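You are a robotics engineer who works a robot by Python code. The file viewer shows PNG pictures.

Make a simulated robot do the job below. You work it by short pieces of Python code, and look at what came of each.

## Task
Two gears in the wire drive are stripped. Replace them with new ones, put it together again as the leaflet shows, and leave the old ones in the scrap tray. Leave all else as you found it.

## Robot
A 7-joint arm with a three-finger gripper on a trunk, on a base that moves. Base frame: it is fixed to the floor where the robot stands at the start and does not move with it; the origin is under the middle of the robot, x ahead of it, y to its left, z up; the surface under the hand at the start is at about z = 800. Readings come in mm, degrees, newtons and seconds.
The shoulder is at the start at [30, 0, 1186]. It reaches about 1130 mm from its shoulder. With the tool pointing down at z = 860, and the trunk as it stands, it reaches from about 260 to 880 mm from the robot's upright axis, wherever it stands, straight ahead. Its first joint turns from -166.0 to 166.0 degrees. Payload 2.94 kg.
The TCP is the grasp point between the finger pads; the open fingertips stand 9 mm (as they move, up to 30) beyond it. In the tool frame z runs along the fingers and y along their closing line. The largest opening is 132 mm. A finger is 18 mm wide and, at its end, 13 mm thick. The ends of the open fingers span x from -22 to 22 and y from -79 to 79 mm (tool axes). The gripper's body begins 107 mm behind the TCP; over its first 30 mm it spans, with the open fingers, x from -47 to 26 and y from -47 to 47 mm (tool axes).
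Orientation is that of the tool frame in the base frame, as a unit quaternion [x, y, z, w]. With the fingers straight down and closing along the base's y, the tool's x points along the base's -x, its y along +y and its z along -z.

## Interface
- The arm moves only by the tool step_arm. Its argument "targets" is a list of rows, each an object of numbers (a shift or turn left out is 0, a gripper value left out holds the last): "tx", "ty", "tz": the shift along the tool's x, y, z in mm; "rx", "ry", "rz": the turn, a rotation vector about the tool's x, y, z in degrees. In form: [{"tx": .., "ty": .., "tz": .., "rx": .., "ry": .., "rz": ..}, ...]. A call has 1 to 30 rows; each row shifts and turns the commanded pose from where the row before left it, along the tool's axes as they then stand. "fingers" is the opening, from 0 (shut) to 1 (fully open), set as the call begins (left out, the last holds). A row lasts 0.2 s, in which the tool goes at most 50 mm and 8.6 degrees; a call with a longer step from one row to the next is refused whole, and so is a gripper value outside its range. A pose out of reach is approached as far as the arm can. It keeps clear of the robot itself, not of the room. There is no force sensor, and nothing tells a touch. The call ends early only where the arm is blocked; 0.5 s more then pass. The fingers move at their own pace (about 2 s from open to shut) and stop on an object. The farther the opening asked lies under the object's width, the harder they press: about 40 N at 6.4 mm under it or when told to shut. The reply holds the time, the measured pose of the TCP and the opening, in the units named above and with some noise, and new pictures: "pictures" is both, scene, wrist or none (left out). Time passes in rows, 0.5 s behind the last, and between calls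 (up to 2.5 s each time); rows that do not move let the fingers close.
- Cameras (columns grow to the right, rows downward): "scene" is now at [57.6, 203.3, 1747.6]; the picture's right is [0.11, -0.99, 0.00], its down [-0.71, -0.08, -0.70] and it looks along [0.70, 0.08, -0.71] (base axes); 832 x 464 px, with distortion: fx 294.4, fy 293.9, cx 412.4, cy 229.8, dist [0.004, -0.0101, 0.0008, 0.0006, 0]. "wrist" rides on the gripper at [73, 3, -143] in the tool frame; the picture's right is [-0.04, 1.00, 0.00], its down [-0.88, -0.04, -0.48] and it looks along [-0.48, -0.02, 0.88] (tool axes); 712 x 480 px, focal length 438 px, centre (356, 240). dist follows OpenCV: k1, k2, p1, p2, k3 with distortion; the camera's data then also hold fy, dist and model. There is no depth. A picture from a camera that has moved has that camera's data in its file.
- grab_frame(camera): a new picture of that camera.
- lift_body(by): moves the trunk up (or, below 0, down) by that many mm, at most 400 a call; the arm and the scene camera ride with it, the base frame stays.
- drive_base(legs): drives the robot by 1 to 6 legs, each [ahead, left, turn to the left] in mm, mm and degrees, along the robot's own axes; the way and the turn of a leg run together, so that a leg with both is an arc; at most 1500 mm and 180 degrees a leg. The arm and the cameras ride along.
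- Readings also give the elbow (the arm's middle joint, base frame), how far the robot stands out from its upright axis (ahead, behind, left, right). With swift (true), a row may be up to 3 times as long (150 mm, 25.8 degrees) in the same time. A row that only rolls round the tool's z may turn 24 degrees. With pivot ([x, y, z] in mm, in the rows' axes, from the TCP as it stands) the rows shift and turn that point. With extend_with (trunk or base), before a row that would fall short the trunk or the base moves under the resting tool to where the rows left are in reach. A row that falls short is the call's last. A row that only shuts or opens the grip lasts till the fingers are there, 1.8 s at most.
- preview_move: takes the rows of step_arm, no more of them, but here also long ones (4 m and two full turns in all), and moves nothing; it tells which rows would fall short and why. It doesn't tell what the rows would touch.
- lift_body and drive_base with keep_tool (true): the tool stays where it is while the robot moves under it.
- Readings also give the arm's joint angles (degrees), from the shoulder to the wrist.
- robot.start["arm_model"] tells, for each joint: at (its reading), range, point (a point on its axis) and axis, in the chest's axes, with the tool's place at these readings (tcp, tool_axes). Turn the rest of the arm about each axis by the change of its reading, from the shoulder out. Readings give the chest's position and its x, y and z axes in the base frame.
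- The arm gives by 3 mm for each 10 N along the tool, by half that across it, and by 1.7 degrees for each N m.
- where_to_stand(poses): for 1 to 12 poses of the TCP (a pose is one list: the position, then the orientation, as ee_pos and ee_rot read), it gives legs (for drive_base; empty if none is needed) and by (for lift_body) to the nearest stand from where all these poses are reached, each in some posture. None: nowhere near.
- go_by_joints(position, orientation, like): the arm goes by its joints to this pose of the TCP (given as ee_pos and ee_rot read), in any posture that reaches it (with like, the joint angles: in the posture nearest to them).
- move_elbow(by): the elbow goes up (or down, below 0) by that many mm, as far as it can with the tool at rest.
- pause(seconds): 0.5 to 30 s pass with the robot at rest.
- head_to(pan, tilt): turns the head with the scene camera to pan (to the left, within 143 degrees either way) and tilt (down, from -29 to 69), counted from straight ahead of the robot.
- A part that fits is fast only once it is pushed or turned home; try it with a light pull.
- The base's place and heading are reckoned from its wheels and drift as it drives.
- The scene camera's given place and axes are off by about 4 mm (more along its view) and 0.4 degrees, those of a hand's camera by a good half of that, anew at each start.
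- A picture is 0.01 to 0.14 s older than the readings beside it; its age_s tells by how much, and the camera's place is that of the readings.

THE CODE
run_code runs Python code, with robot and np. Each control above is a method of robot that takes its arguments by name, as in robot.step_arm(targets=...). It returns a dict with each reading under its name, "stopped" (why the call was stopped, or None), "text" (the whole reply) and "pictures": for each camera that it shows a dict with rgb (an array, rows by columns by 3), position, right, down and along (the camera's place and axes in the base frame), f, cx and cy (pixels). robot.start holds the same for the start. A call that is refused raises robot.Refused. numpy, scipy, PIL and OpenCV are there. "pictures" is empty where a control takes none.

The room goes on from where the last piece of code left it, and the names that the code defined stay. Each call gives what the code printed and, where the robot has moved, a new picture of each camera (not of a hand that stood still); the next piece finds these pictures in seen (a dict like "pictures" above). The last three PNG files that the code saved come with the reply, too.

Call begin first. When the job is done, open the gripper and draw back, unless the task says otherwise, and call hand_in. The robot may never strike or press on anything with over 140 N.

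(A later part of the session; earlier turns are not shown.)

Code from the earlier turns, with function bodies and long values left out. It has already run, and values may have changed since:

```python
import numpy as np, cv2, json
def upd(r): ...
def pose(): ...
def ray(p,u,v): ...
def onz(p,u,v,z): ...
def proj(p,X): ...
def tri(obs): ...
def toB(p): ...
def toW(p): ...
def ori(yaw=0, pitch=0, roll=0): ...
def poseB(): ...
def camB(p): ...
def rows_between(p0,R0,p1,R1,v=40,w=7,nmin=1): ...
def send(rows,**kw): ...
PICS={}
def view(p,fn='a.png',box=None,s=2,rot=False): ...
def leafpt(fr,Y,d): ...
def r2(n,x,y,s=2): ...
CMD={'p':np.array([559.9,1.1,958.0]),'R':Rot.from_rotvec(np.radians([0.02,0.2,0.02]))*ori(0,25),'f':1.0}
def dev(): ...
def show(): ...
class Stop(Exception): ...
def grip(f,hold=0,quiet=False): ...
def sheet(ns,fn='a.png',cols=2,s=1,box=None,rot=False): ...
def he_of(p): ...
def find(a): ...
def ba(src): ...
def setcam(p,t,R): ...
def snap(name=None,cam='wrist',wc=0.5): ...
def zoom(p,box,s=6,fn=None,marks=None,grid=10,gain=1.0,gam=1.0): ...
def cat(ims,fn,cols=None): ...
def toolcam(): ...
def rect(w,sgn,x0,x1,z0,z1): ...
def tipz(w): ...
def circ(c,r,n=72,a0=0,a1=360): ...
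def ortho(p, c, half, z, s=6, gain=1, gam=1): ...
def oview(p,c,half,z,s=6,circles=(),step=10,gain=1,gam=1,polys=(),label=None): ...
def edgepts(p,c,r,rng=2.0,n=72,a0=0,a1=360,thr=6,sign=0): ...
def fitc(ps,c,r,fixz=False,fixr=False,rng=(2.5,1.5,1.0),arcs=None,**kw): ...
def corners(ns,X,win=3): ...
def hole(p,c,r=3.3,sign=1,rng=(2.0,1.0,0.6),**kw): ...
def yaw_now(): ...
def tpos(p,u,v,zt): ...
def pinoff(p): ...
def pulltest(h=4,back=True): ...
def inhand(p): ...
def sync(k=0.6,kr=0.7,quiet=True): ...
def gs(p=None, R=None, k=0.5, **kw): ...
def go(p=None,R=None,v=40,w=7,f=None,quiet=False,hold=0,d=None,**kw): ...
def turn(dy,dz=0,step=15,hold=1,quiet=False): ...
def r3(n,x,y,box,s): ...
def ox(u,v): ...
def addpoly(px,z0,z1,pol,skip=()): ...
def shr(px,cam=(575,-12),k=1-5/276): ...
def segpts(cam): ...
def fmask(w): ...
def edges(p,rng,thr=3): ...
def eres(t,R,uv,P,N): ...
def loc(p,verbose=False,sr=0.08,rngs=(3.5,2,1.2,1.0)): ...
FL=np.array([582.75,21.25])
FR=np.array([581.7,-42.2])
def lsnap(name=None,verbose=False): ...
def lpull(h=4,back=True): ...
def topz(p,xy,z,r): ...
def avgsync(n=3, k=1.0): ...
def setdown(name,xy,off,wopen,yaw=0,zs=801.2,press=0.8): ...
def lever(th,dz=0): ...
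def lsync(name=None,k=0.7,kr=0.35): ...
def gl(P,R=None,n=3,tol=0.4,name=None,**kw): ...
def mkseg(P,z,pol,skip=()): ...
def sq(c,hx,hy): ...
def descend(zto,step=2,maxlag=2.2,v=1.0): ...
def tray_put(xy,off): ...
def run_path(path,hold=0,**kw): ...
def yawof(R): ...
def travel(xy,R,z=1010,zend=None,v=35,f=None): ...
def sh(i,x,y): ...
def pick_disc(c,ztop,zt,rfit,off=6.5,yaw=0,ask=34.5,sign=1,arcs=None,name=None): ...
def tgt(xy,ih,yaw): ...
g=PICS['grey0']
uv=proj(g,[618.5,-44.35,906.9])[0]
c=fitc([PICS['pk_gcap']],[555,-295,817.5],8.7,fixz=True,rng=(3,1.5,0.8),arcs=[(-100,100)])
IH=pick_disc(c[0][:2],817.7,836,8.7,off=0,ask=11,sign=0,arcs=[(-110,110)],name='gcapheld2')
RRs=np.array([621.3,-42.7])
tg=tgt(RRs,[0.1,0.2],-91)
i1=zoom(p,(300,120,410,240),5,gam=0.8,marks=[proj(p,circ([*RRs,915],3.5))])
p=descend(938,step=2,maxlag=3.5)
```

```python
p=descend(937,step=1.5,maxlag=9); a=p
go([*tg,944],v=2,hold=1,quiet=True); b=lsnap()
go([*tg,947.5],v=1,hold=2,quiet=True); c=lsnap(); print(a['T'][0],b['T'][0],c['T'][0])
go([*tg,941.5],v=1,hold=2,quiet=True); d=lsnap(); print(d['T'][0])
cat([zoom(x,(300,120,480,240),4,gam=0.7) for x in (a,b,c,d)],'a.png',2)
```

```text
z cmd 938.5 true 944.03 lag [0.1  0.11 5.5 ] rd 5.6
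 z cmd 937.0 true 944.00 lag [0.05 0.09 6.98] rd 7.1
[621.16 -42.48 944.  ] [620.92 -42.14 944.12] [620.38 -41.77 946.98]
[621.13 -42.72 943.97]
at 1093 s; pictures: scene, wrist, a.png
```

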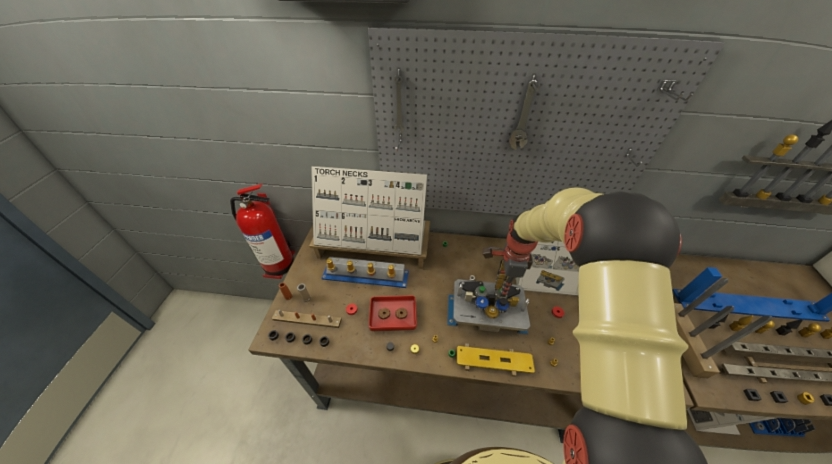

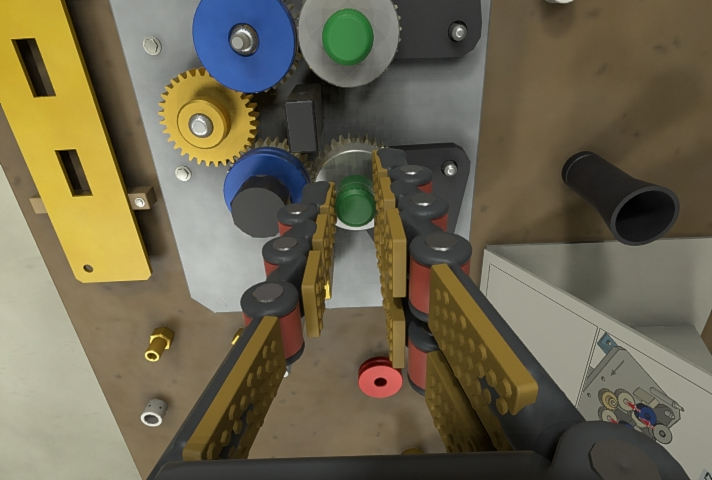

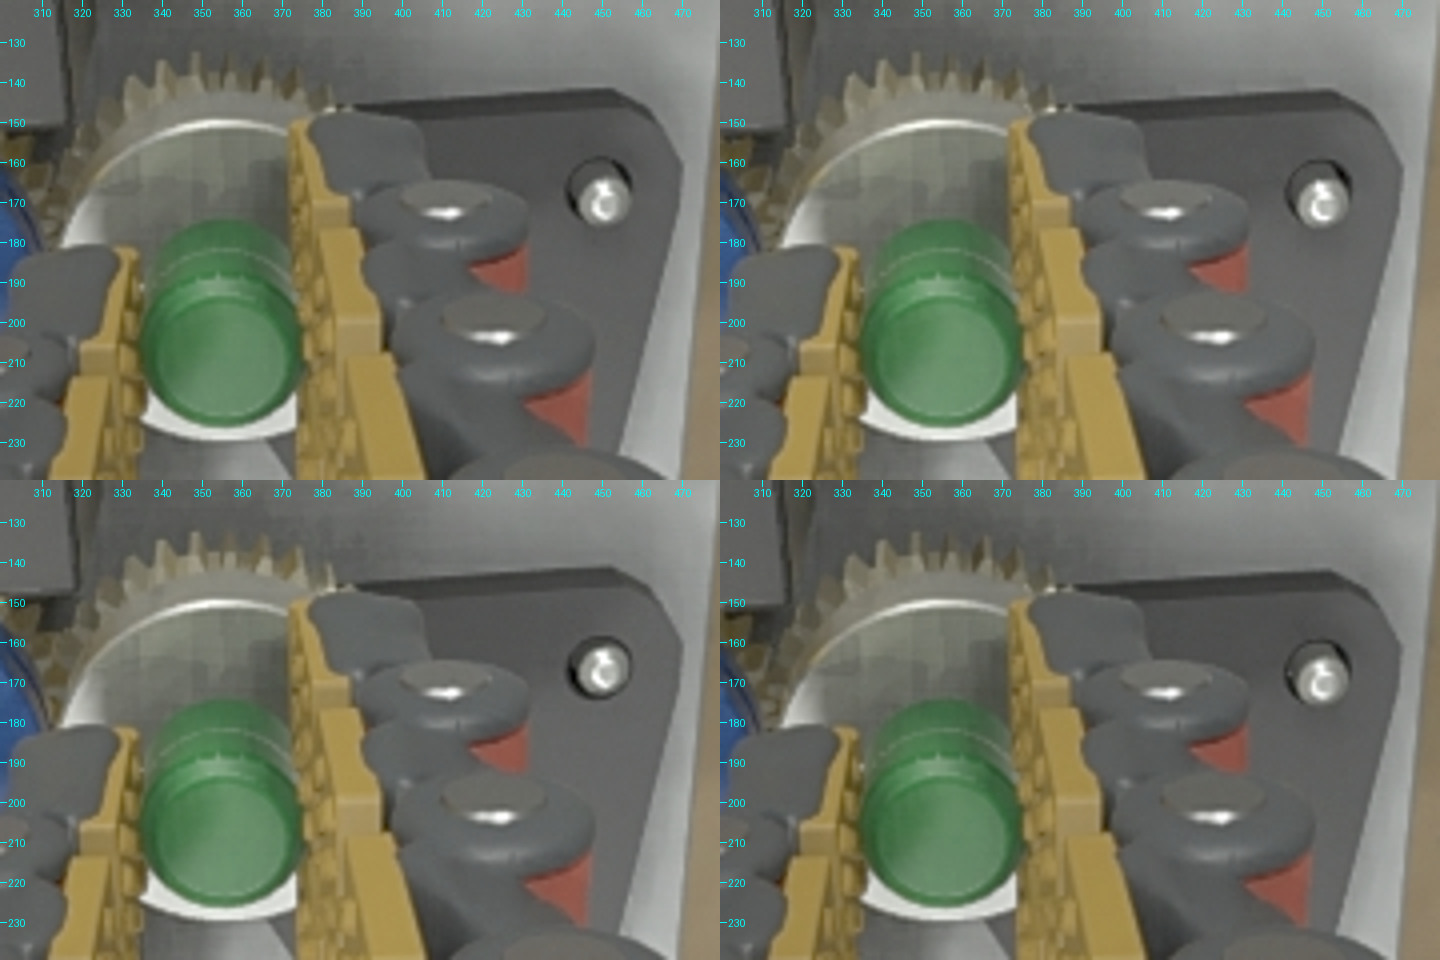

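```python
go([*tg,943.3],v=1,hold=1,quiet=True)
grip(24,hold=1,quiet=True); go(d=[0,0,22],v=4,hold=1,quiet=True)
c=fitc([PICS['pk_bcap']],[445,305,819],11.5,fixz=True,rng=(3,1.5,0.8)); print(c)
travel(c[0][:2],ori(0,0),f=34,zend=890); print(avgsync(3))
IH=pick_disc(c[0][:2],819,840,11.5,off=0,ask=17,sign=0,name='bcapheld2')
cat([zoom(PICS[n],(320,155,390,240),7,gam=0.7,grid=5) for n in('bcapHeld','bcapheld2')],'b.png')
```

```text
(array([445.01, 306.56, 819.  ]), 11.47, 71, 0.09)
[ 0.12  0.03 -1.98]
 z 862 dz -0.3 (array([444.07, 305.77, 819.  ]), 11.45, 66, 0.09)
 z 848 dz -1.0 (array([445.22, 306.88, 819.  ]), 11.46, 63, 0.1)
 z 840 dz -0.7 (array([444.98, 306.84, 819.  ]), 11.49, 52, 0.1)
t 1110.8 cmd [445.  306.8 840. ] [-0. -0. -0.] dev [-0.2 -1.3  0.1] [-0.3  0.1  0.1] w 23.5 q [-37.1, 20.4, 41.6, 91.8, -0.1, 26.2, 36.8] trunk -254.0
in hand (array([ -0.18,  -0.05, -21.19]), 11.39, 65, 0.12) w 23.5
at 1112 s; pictures: scene, wrist, a.png, b.png
```

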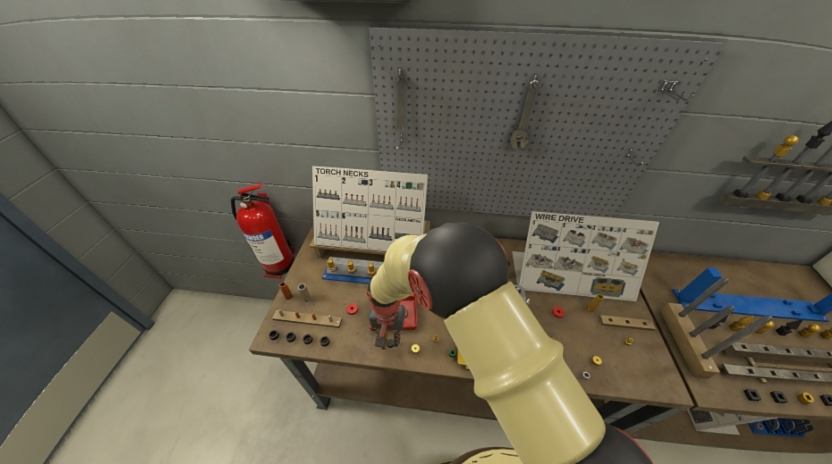

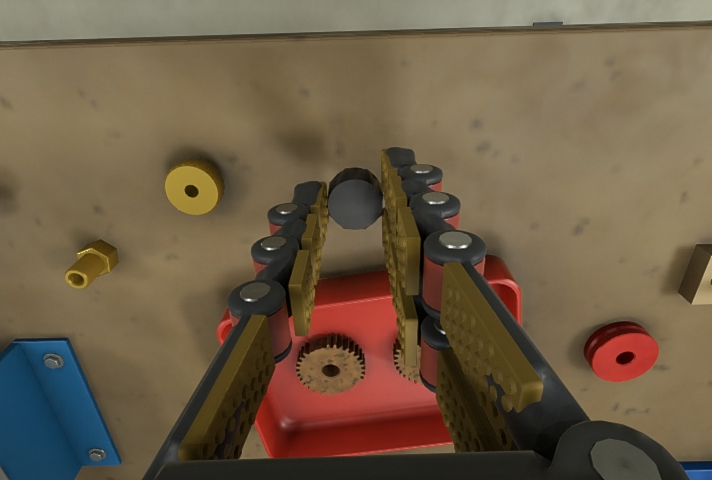

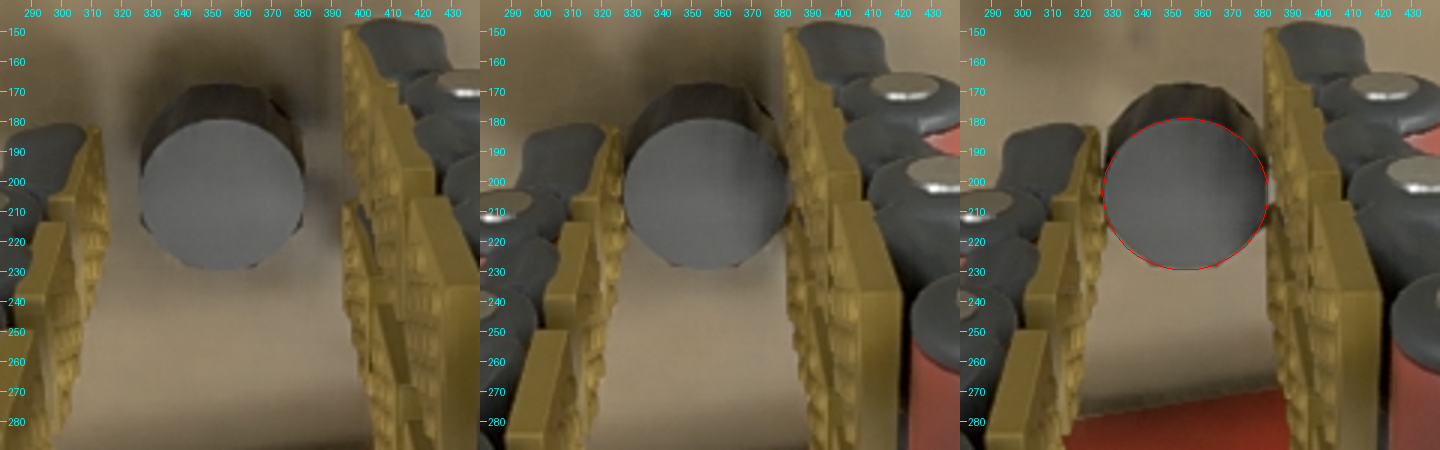

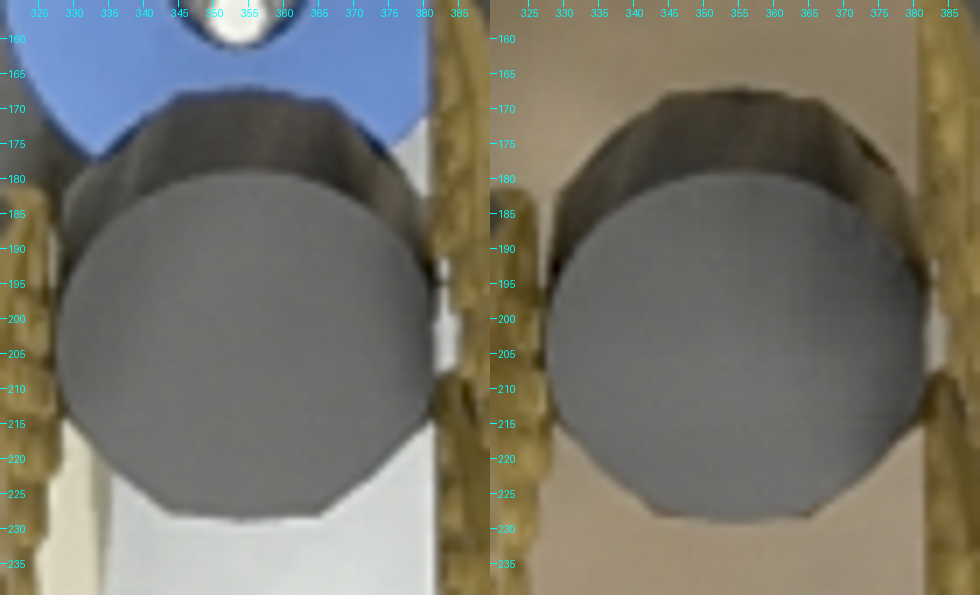

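```python
tg=tgt(FL,[0.1,-0.05],165)
travel(tg,ori(165,0),z=1010)
p=gl([*tg,985],ori(165,0),v=10)
p=gl([*tg,958],ori(165,0),v=5,tol=0.35,n=5)
p=descend(947,step=1.5,maxlag=1.7); zc=p['T'][0][2]; ims=[zoom(p,(290,130,420,250),4,gam=0.7)]
if zc<952.5:
    turn(-187,-0.5); totB=187
    p=lsnap(); print(p['T'][0]); ims.append(zoom(p,(290,130,420,250),4,gam=0.7))
    go([*FL,p['T'][0][2]],quiet=True); fr,p=lpull(3); ims.append(zoom(p,(290,130,420,250),4,gam=0.7))
cat(ims,'a.png')
```

```text
at [582.83  21.18 985.  ] err [ 0.09  0.48 -0.57] [-0.42 -0.15  0.18] it 3 inl 138 w 23.5 q7 -162.0 t 1122.5
at [582.83  21.18 958.  ] err [-0.26  0.07 -0.18] [0.02 0.04 0.25] it 1 inl 146 w 23.5 q7 -162.8 t 1125.1
 z cmd 956.5 true 956.62 lag [-0.16 -0.13  0.1 ] rd -0.8
 z cmd 955.0 true 955.67 lag [-0.1  -0.5   0.65] rd -0.3
 z cmd 953.5 true 953.17 lag [-0.25  0.1  -0.35] rd -0.6
 z cmd 952.0 true 952.06 lag [-0.15 -0.22  0.03] rd -0.2
 z cmd 950.5 true 950.78 lag [ 0.24 -0.34  0.25] rd -1.2
 z cmd 949.0 true 950.67 lag [ 0.41 -0.13  1.65] rd 1.2
 z cmd 947.5 true 950.66 lag [ 0.31 -0.07  3.14] rd 2.7
t 1135.5 cmd [582.8  21.2 947. ] [-22.  -0.  -0.] dev [-0.2  0.7  3.2] [-0.1  0.  -0.1] w 23.5 q [-3.0, 15.2, 34.7, 90.8, -0.1, 39.1, 24.8] trunk -254.0
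[583.29  20.98 949.93]
pull 3 rose 0.1
at 1137 s; pictures: scene, wrist, a.png
```

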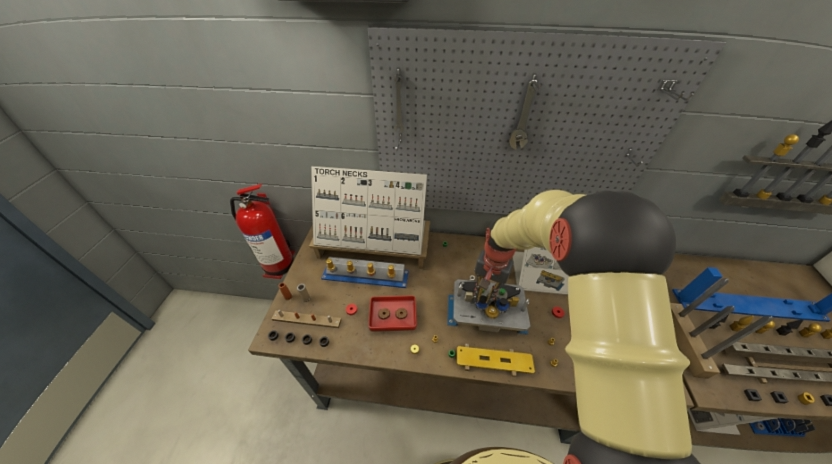

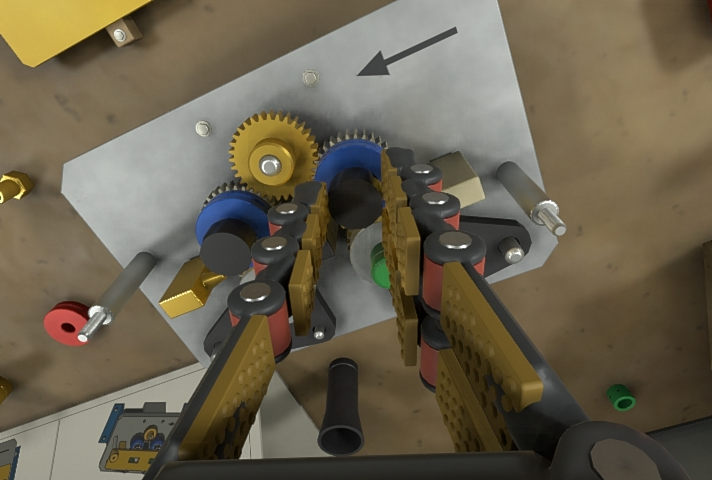

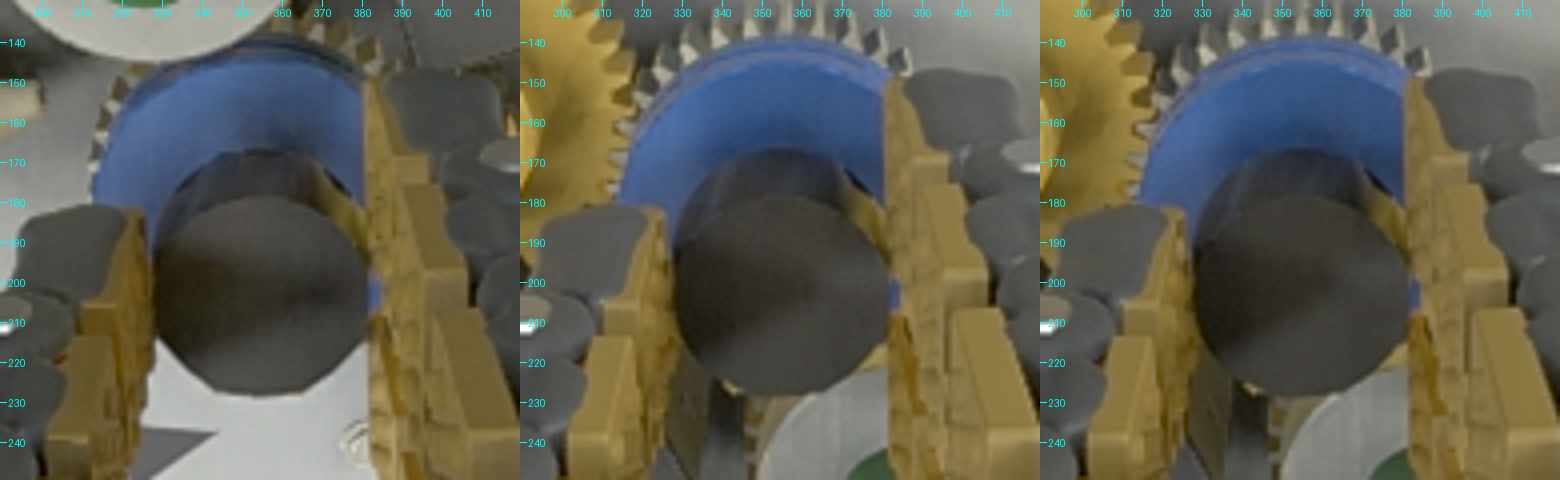

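```python
def cap_stroke(dyaw=187,dz=-0.5):
    global totB
    grip(29.5,hold=1,quiet=True)
    turn(165-yaw_now(),step=20,quiet=True)
    z=max(950.7-totB/360,947.5)
    p=gl([*FL,z],ori(165,0),n=1)
    print('top',topz(p,FL,925.7+3-totB/360,11.5))
    grip(17,hold=2)
    turn(-dyaw,dz); totB+=dyaw
    print('totB',totB)
    return p
ps=[cap_stroke() for i in range(2)]
p=lsnap()
cat([zoom(x,(230,90,490,330),2,gam=0.7) for x in ps+[p]],'a.png')
```

```text
at [582.75  21.25 950.18] err [-1.37 -0.24 -0.03] [-0.29  0.14 -0.07] it 1 inl 147 w 29.6 q7 -161.9 t 1142.6
top (np.float64(927.52), 11.39, 60)
t 1144.0 cmd [582.8  21.2 950.2] [165.   0.   0.] dev [-1.   0.1  0.1] [ 0.2  0.3 -0.2] w 23.8 q [-2.8, 15.1, 34.6, 91.1, 0.4, 39.1, -162.7] trunk -254.0
t 1149.3 cmd [582.8  21.2 949.7] [-22.  -0.  -0.] dev [1.5 0.7 0.6] [ 0.  -0.  -0.3] w 23.5 q [-2.9, 15.0, 34.7, 91.3, 0.0, 38.7, 25.0] trunk -254.0
totB 374
at [582.75  21.25 949.66] err [ 0.26  0.01 -0.04] [ 0.24  0.33 -0.07] it 0 inl 150 w 28.6 q7 -162.7 t 1153.4
top (np.float64(926.85), 11.42, 66)
t 1154.8 cmd [582.8  21.2 949.6] [165.   0.   0.] dev [ 0.6  1.7 -0.6] [ 0.   0.3 -0.1] w 23.6 q [-2.9, 15.4, 34.5, 90.9, 0.3, 39.3, -162.6] trunk -254.0
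t 1160.0 cmd [582.8  21.2 949.1] [-22.  -0.  -0.] dev [-0.4  1.2  0.5] [-0.1 -0.2  0.1] w 23.6 q [-3.0, 15.0, 34.7, 91.3, 0.0, 38.5, 24.6] trunk -254.0
totB 561
at 1160 s; pictures: scene, wrist, a.png
```

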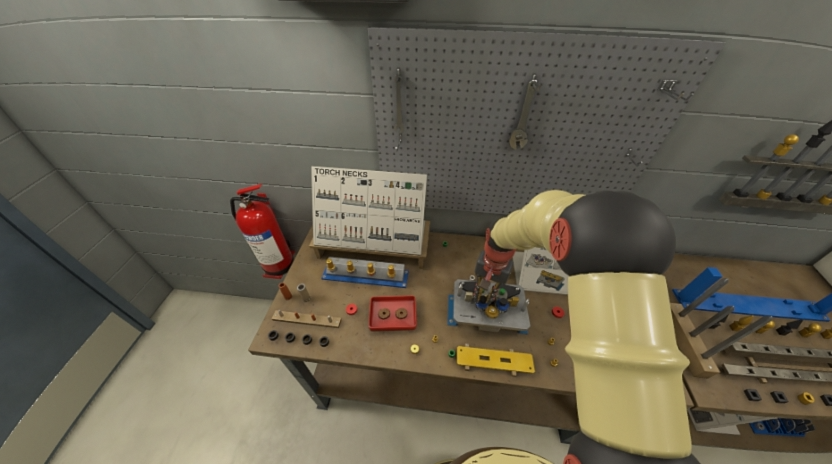

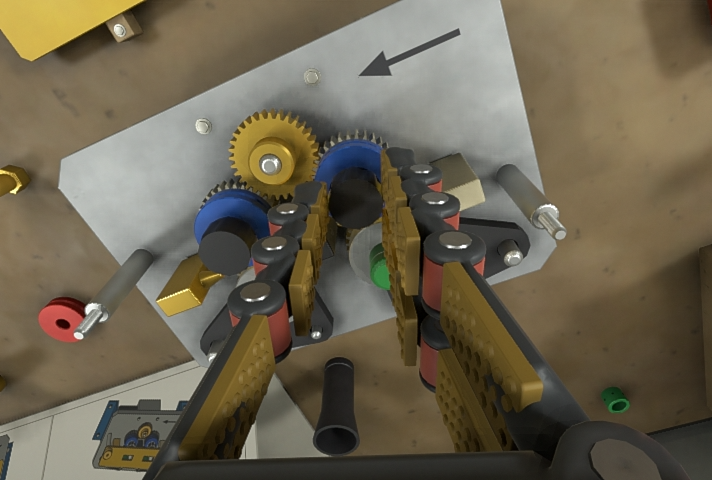

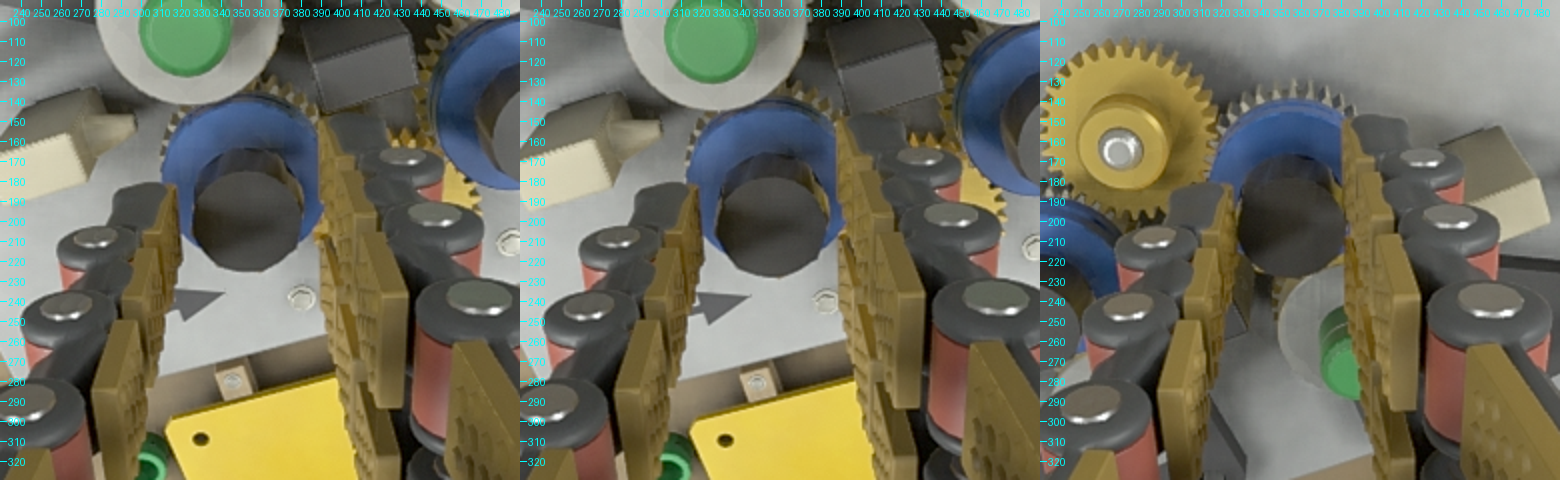

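```python
def yawlag():
    return dev()[1][2]
def cap_stroke2(nstep=8,dy=187/8,lim=1.2):
    global totB
    grip(29.5,hold=1,quiet=True)
    turn(165-yaw_now(),step=20,quiet=True)
    z=max(950.7-totB/360,947.8)
    p=gl([*FL,z],ori(165,0),n=1)
    print('top',topz(p,FL,max(925.6,927.9-totB/360),11.5))
    grip(17,hold=2)
    L=[];P=[]
    for i in range(nstep):
        turn(-dy,-dy/360,quiet=True); totB+=dy
        l=yawlag(); L.append(round(l,1)); P.append(snap(wc=0.5))
        if l>lim: break
    print('totB',totB,'lags',L)
    return p,P
p,P=cap_stroke2()
cat([zoom(x,(300,140,420,250),3,gam=0.5) for x in P],'a.png',cols=4)
```

```text
at [582.75  21.25 949.14] err [ 0.33 -0.22 -0.06] [-0.16  0.23 -0.16] it 0 inl 153 w 29.3 q7 -162.0 t 1164.3
top (np.float64(926.28), 11.5, 63)
t 1165.9 cmd [582.8  21.2 949.1] [165.   0.   0.] dev [-1.6  3.  -0.1] [-0.4  0.2 -0.3] w 24.3 q [-3.1, 15.3, 34.5, 91.0, -0.4, 39.1, -161.7] trunk -254.0
totB 748.0 lags [np.float64(-0.1), np.float64(0.2), np.float64(-0.4), np.float64(0.1), np.float64(0.1), np.float64(0.0), np.float64(-0.3), np.float64(-0.3)]
at 1174 s; pictures: scene, wrist, a.png
```

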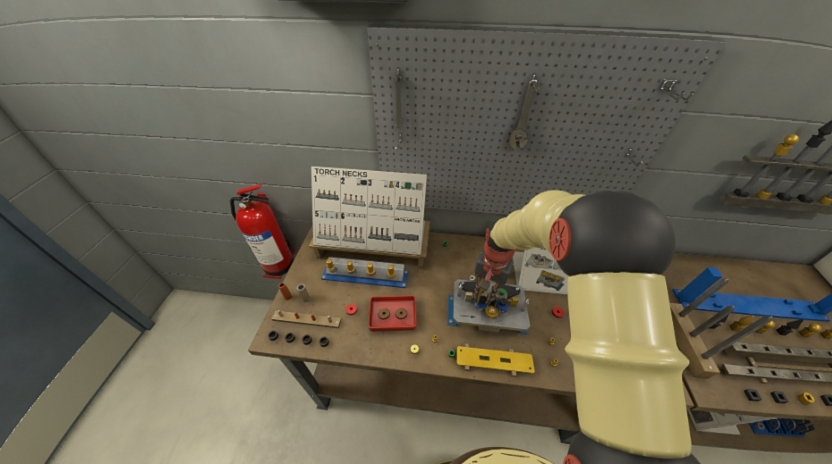

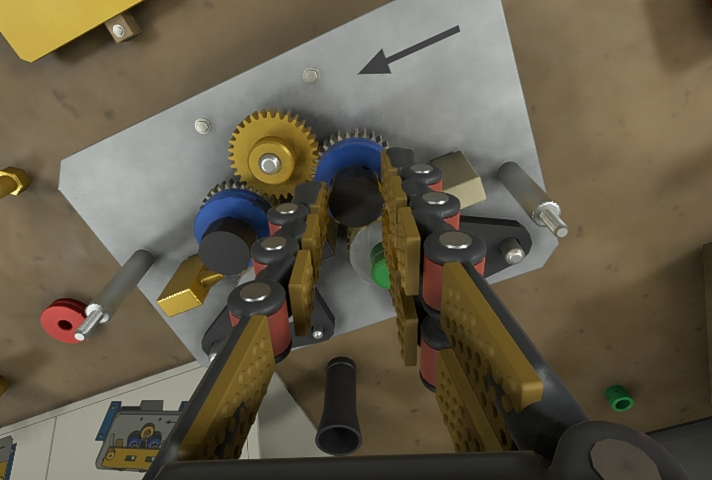

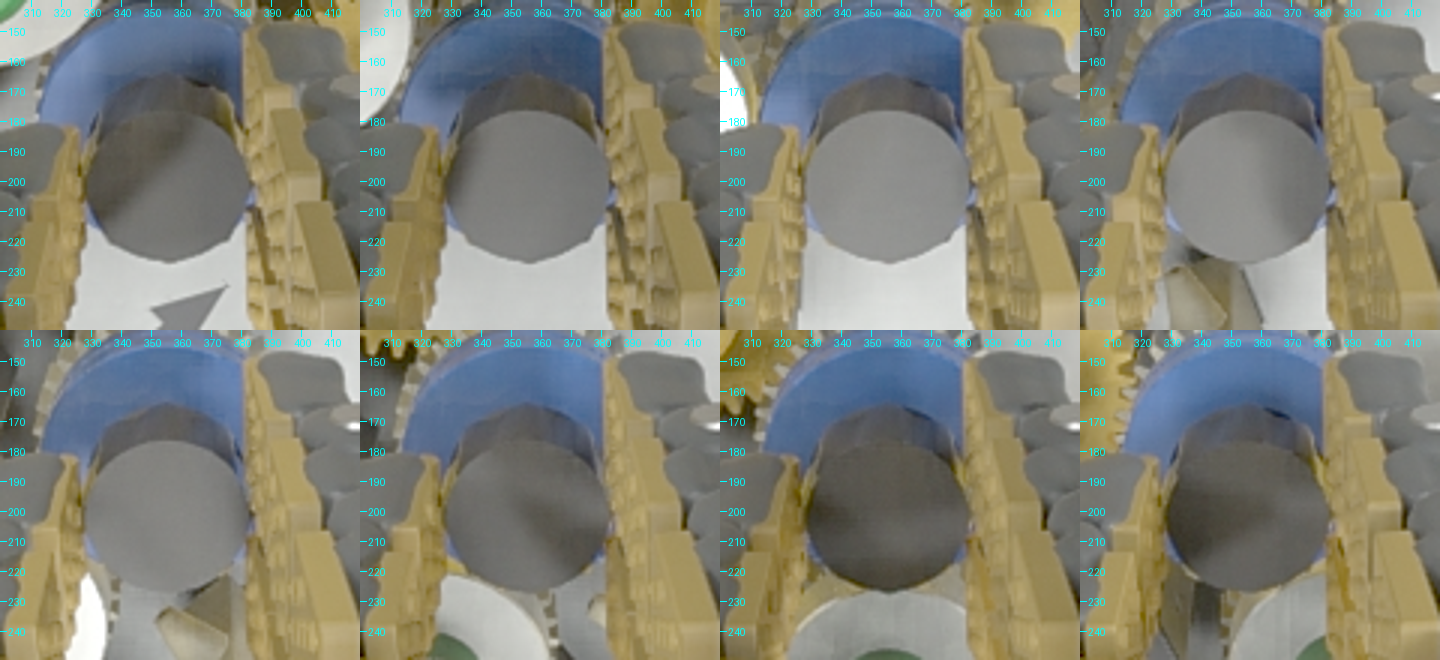

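```python
p,P=cap_stroke2(nstep=12,dy=187/12,lim=0.9)
cat([zoom(x,(300,140,420,250),3,gam=0.5) for x in P],'a.png',cols=4)
```

```text
at [582.75  21.25 948.62] err [ 0.26  0.07 -0.16] [-0.08  0.24 -0.31] it 0 inl 155 w 29.8 q7 -162.0 t 1178.2
top (np.float64(925.84), 11.49, 65)
t 1180.0 cmd [582.8  21.2 948.6] [165.   0.   0.] dev [-0.4  1.7 -1.2] [-0.3  0.1  0.1] w 23.7 q [-3.0, 15.3, 34.7, 91.0, -0.2, 38.9, -162.3] trunk -254.0
totB 935.0000000000005 lags [np.float64(0.1), np.float64(0.1), np.float64(0.1), np.float64(0.1), np.float64(-0.0), np.float64(-0.1), np.float64(0.3), np.float64(0.2), np.float64(0.3), np.float64(0.1), np.float64(0.2), np.float64(0.0)]
at 1188 s; pictures: scene, wrist, a.png
```

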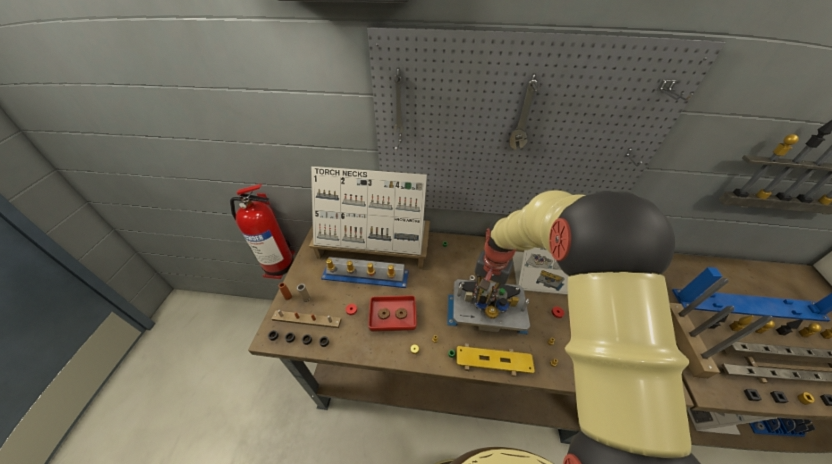

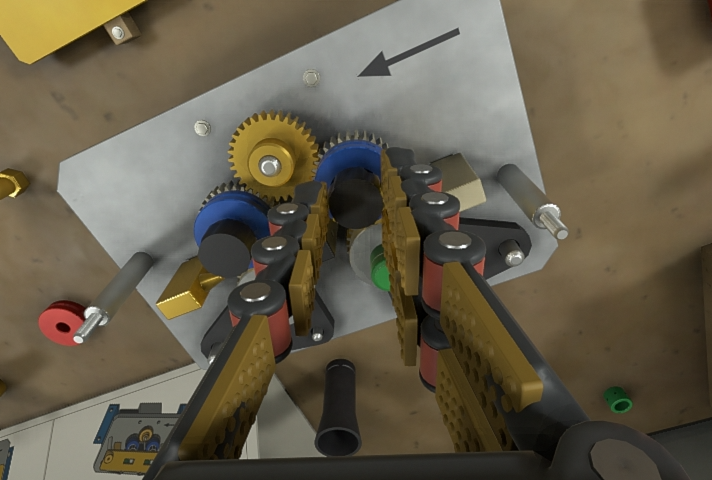

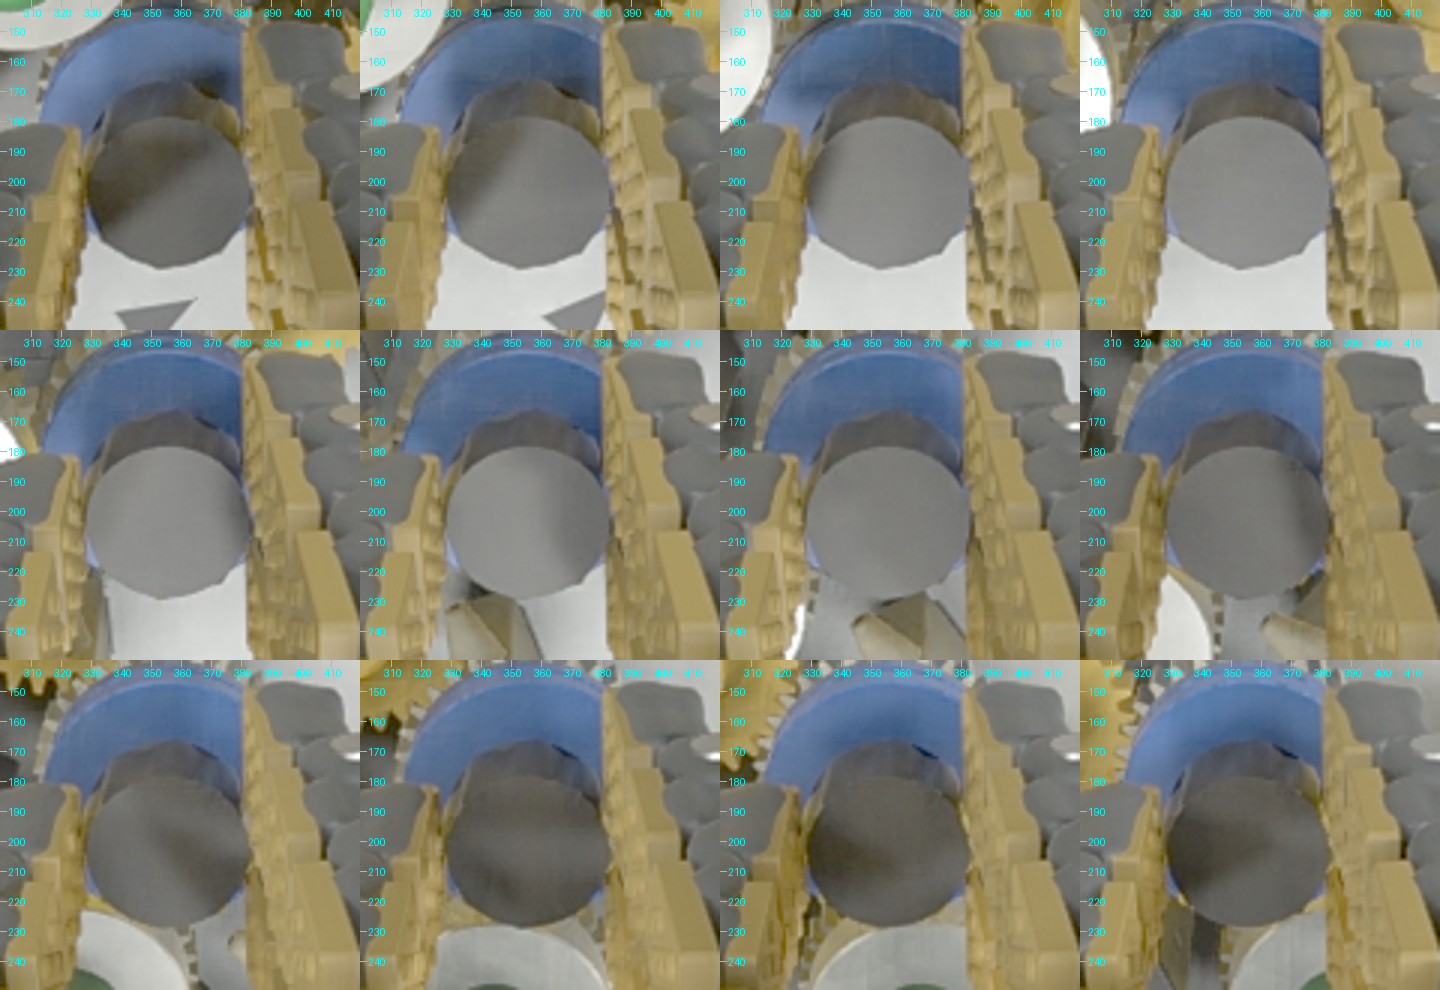

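```python
p,P=cap_stroke2(nstep=16,dy=187/16,lim=0.9)
cat([zoom(x,(310,150,400,240),3,gam=0.5) for x in P],'a.png',cols=6)
```

```text
at [582.75  21.25 948.1 ] err [ 0.57  0.73 -0.26] [0.25 0.25 0.23] it 1 inl 138 w 29.9 q7 -163.0 t 1193.4
top (np.float64(925.48), 11.48, 66)
t 1195.0 cmd [582.8  21.2 948.1] [165.   0.  -0.] dev [ 0.4  0.8 -0.6] [-0.1  0.3  0.1] w 23.9 q [-3.1, 15.5, 34.7, 90.7, 0.0, 39.2, -162.4] trunk -254.0
totB 1110.3125000000005 lags [np.float64(0.0), np.float64(0.2), np.float64(0.3), np.float64(0.2), np.float64(0.3), np.float64(0.4), np.float64(0.3), np.float64(0.2), np.float64(0.2), np.float64(0.2), np.float64(0.4), np.float64(0.5), np.float64(0.7), np.float64(0.9), np.float64(1.1)]
at 1206 s; pictures: scene, wrist, a.png
```

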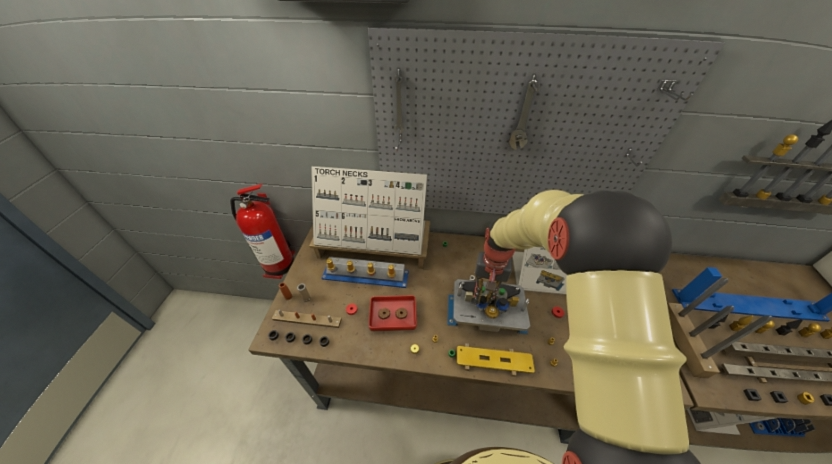

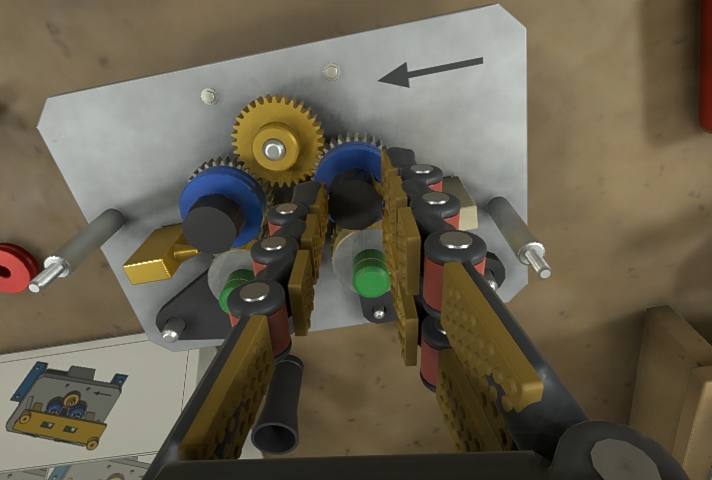

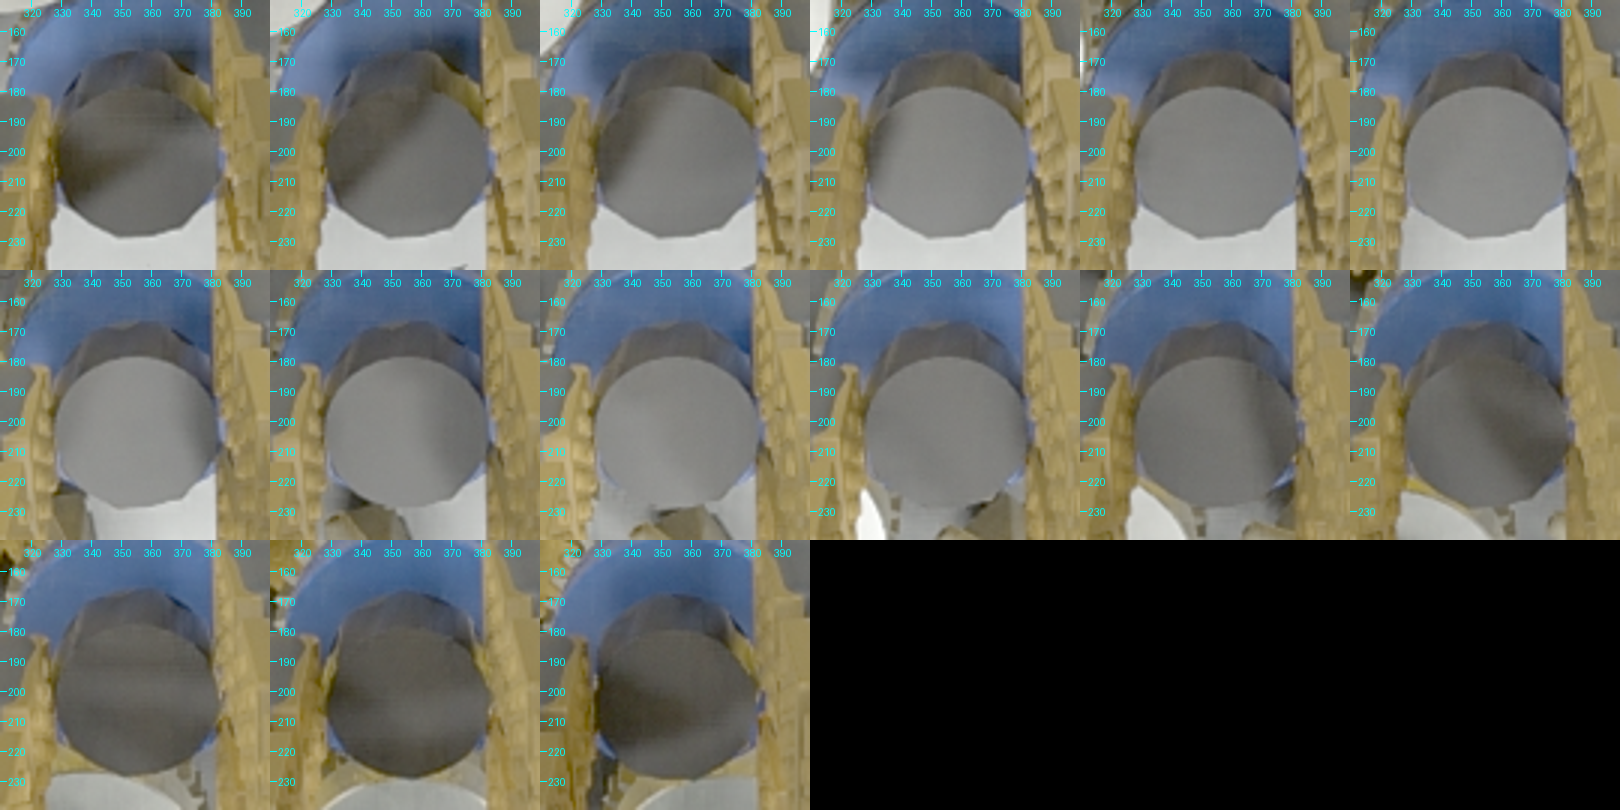

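```python
turn(+0.8,quiet=True)
fr,p=lpull(3)
grip(30,hold=2)
go(d=[0,0,30],v=8,quiet=True)
p=gl([590,-10,1000],ori(0,0),n=1,name='f1',f=60)
print(topz(p,FL,925.6,11.5),topz(p,FR,925.6,11.5))
q=PICS['f1']
zoom(q,(200,80,520,330),4,'a.png',gam=0.8)
```

```text
pull 3 rose 0.02
t 1208.7 cmd [582.8  21.2 948.1] [-9.7 -0.   0. ] dev [-0.4  3.1 -0.1] [-0.   0.2  0.3] w 29.6 q [-3.1, 15.2, 34.7, 91.1, -0.1, 38.9, 12.2] trunk -254.0
at [ 590.  -10. 1000.] err [-0.87  0.69  0.21] [0.14 0.06 0.34] it 1 inl 255 w 59.8 q7 -1.2 t 1211.7
(np.float64(926.3), 11.44, 59) (np.float64(926.56), 11.54, 47)
at 1212 s; pictures: scene, wrist, a.png
```

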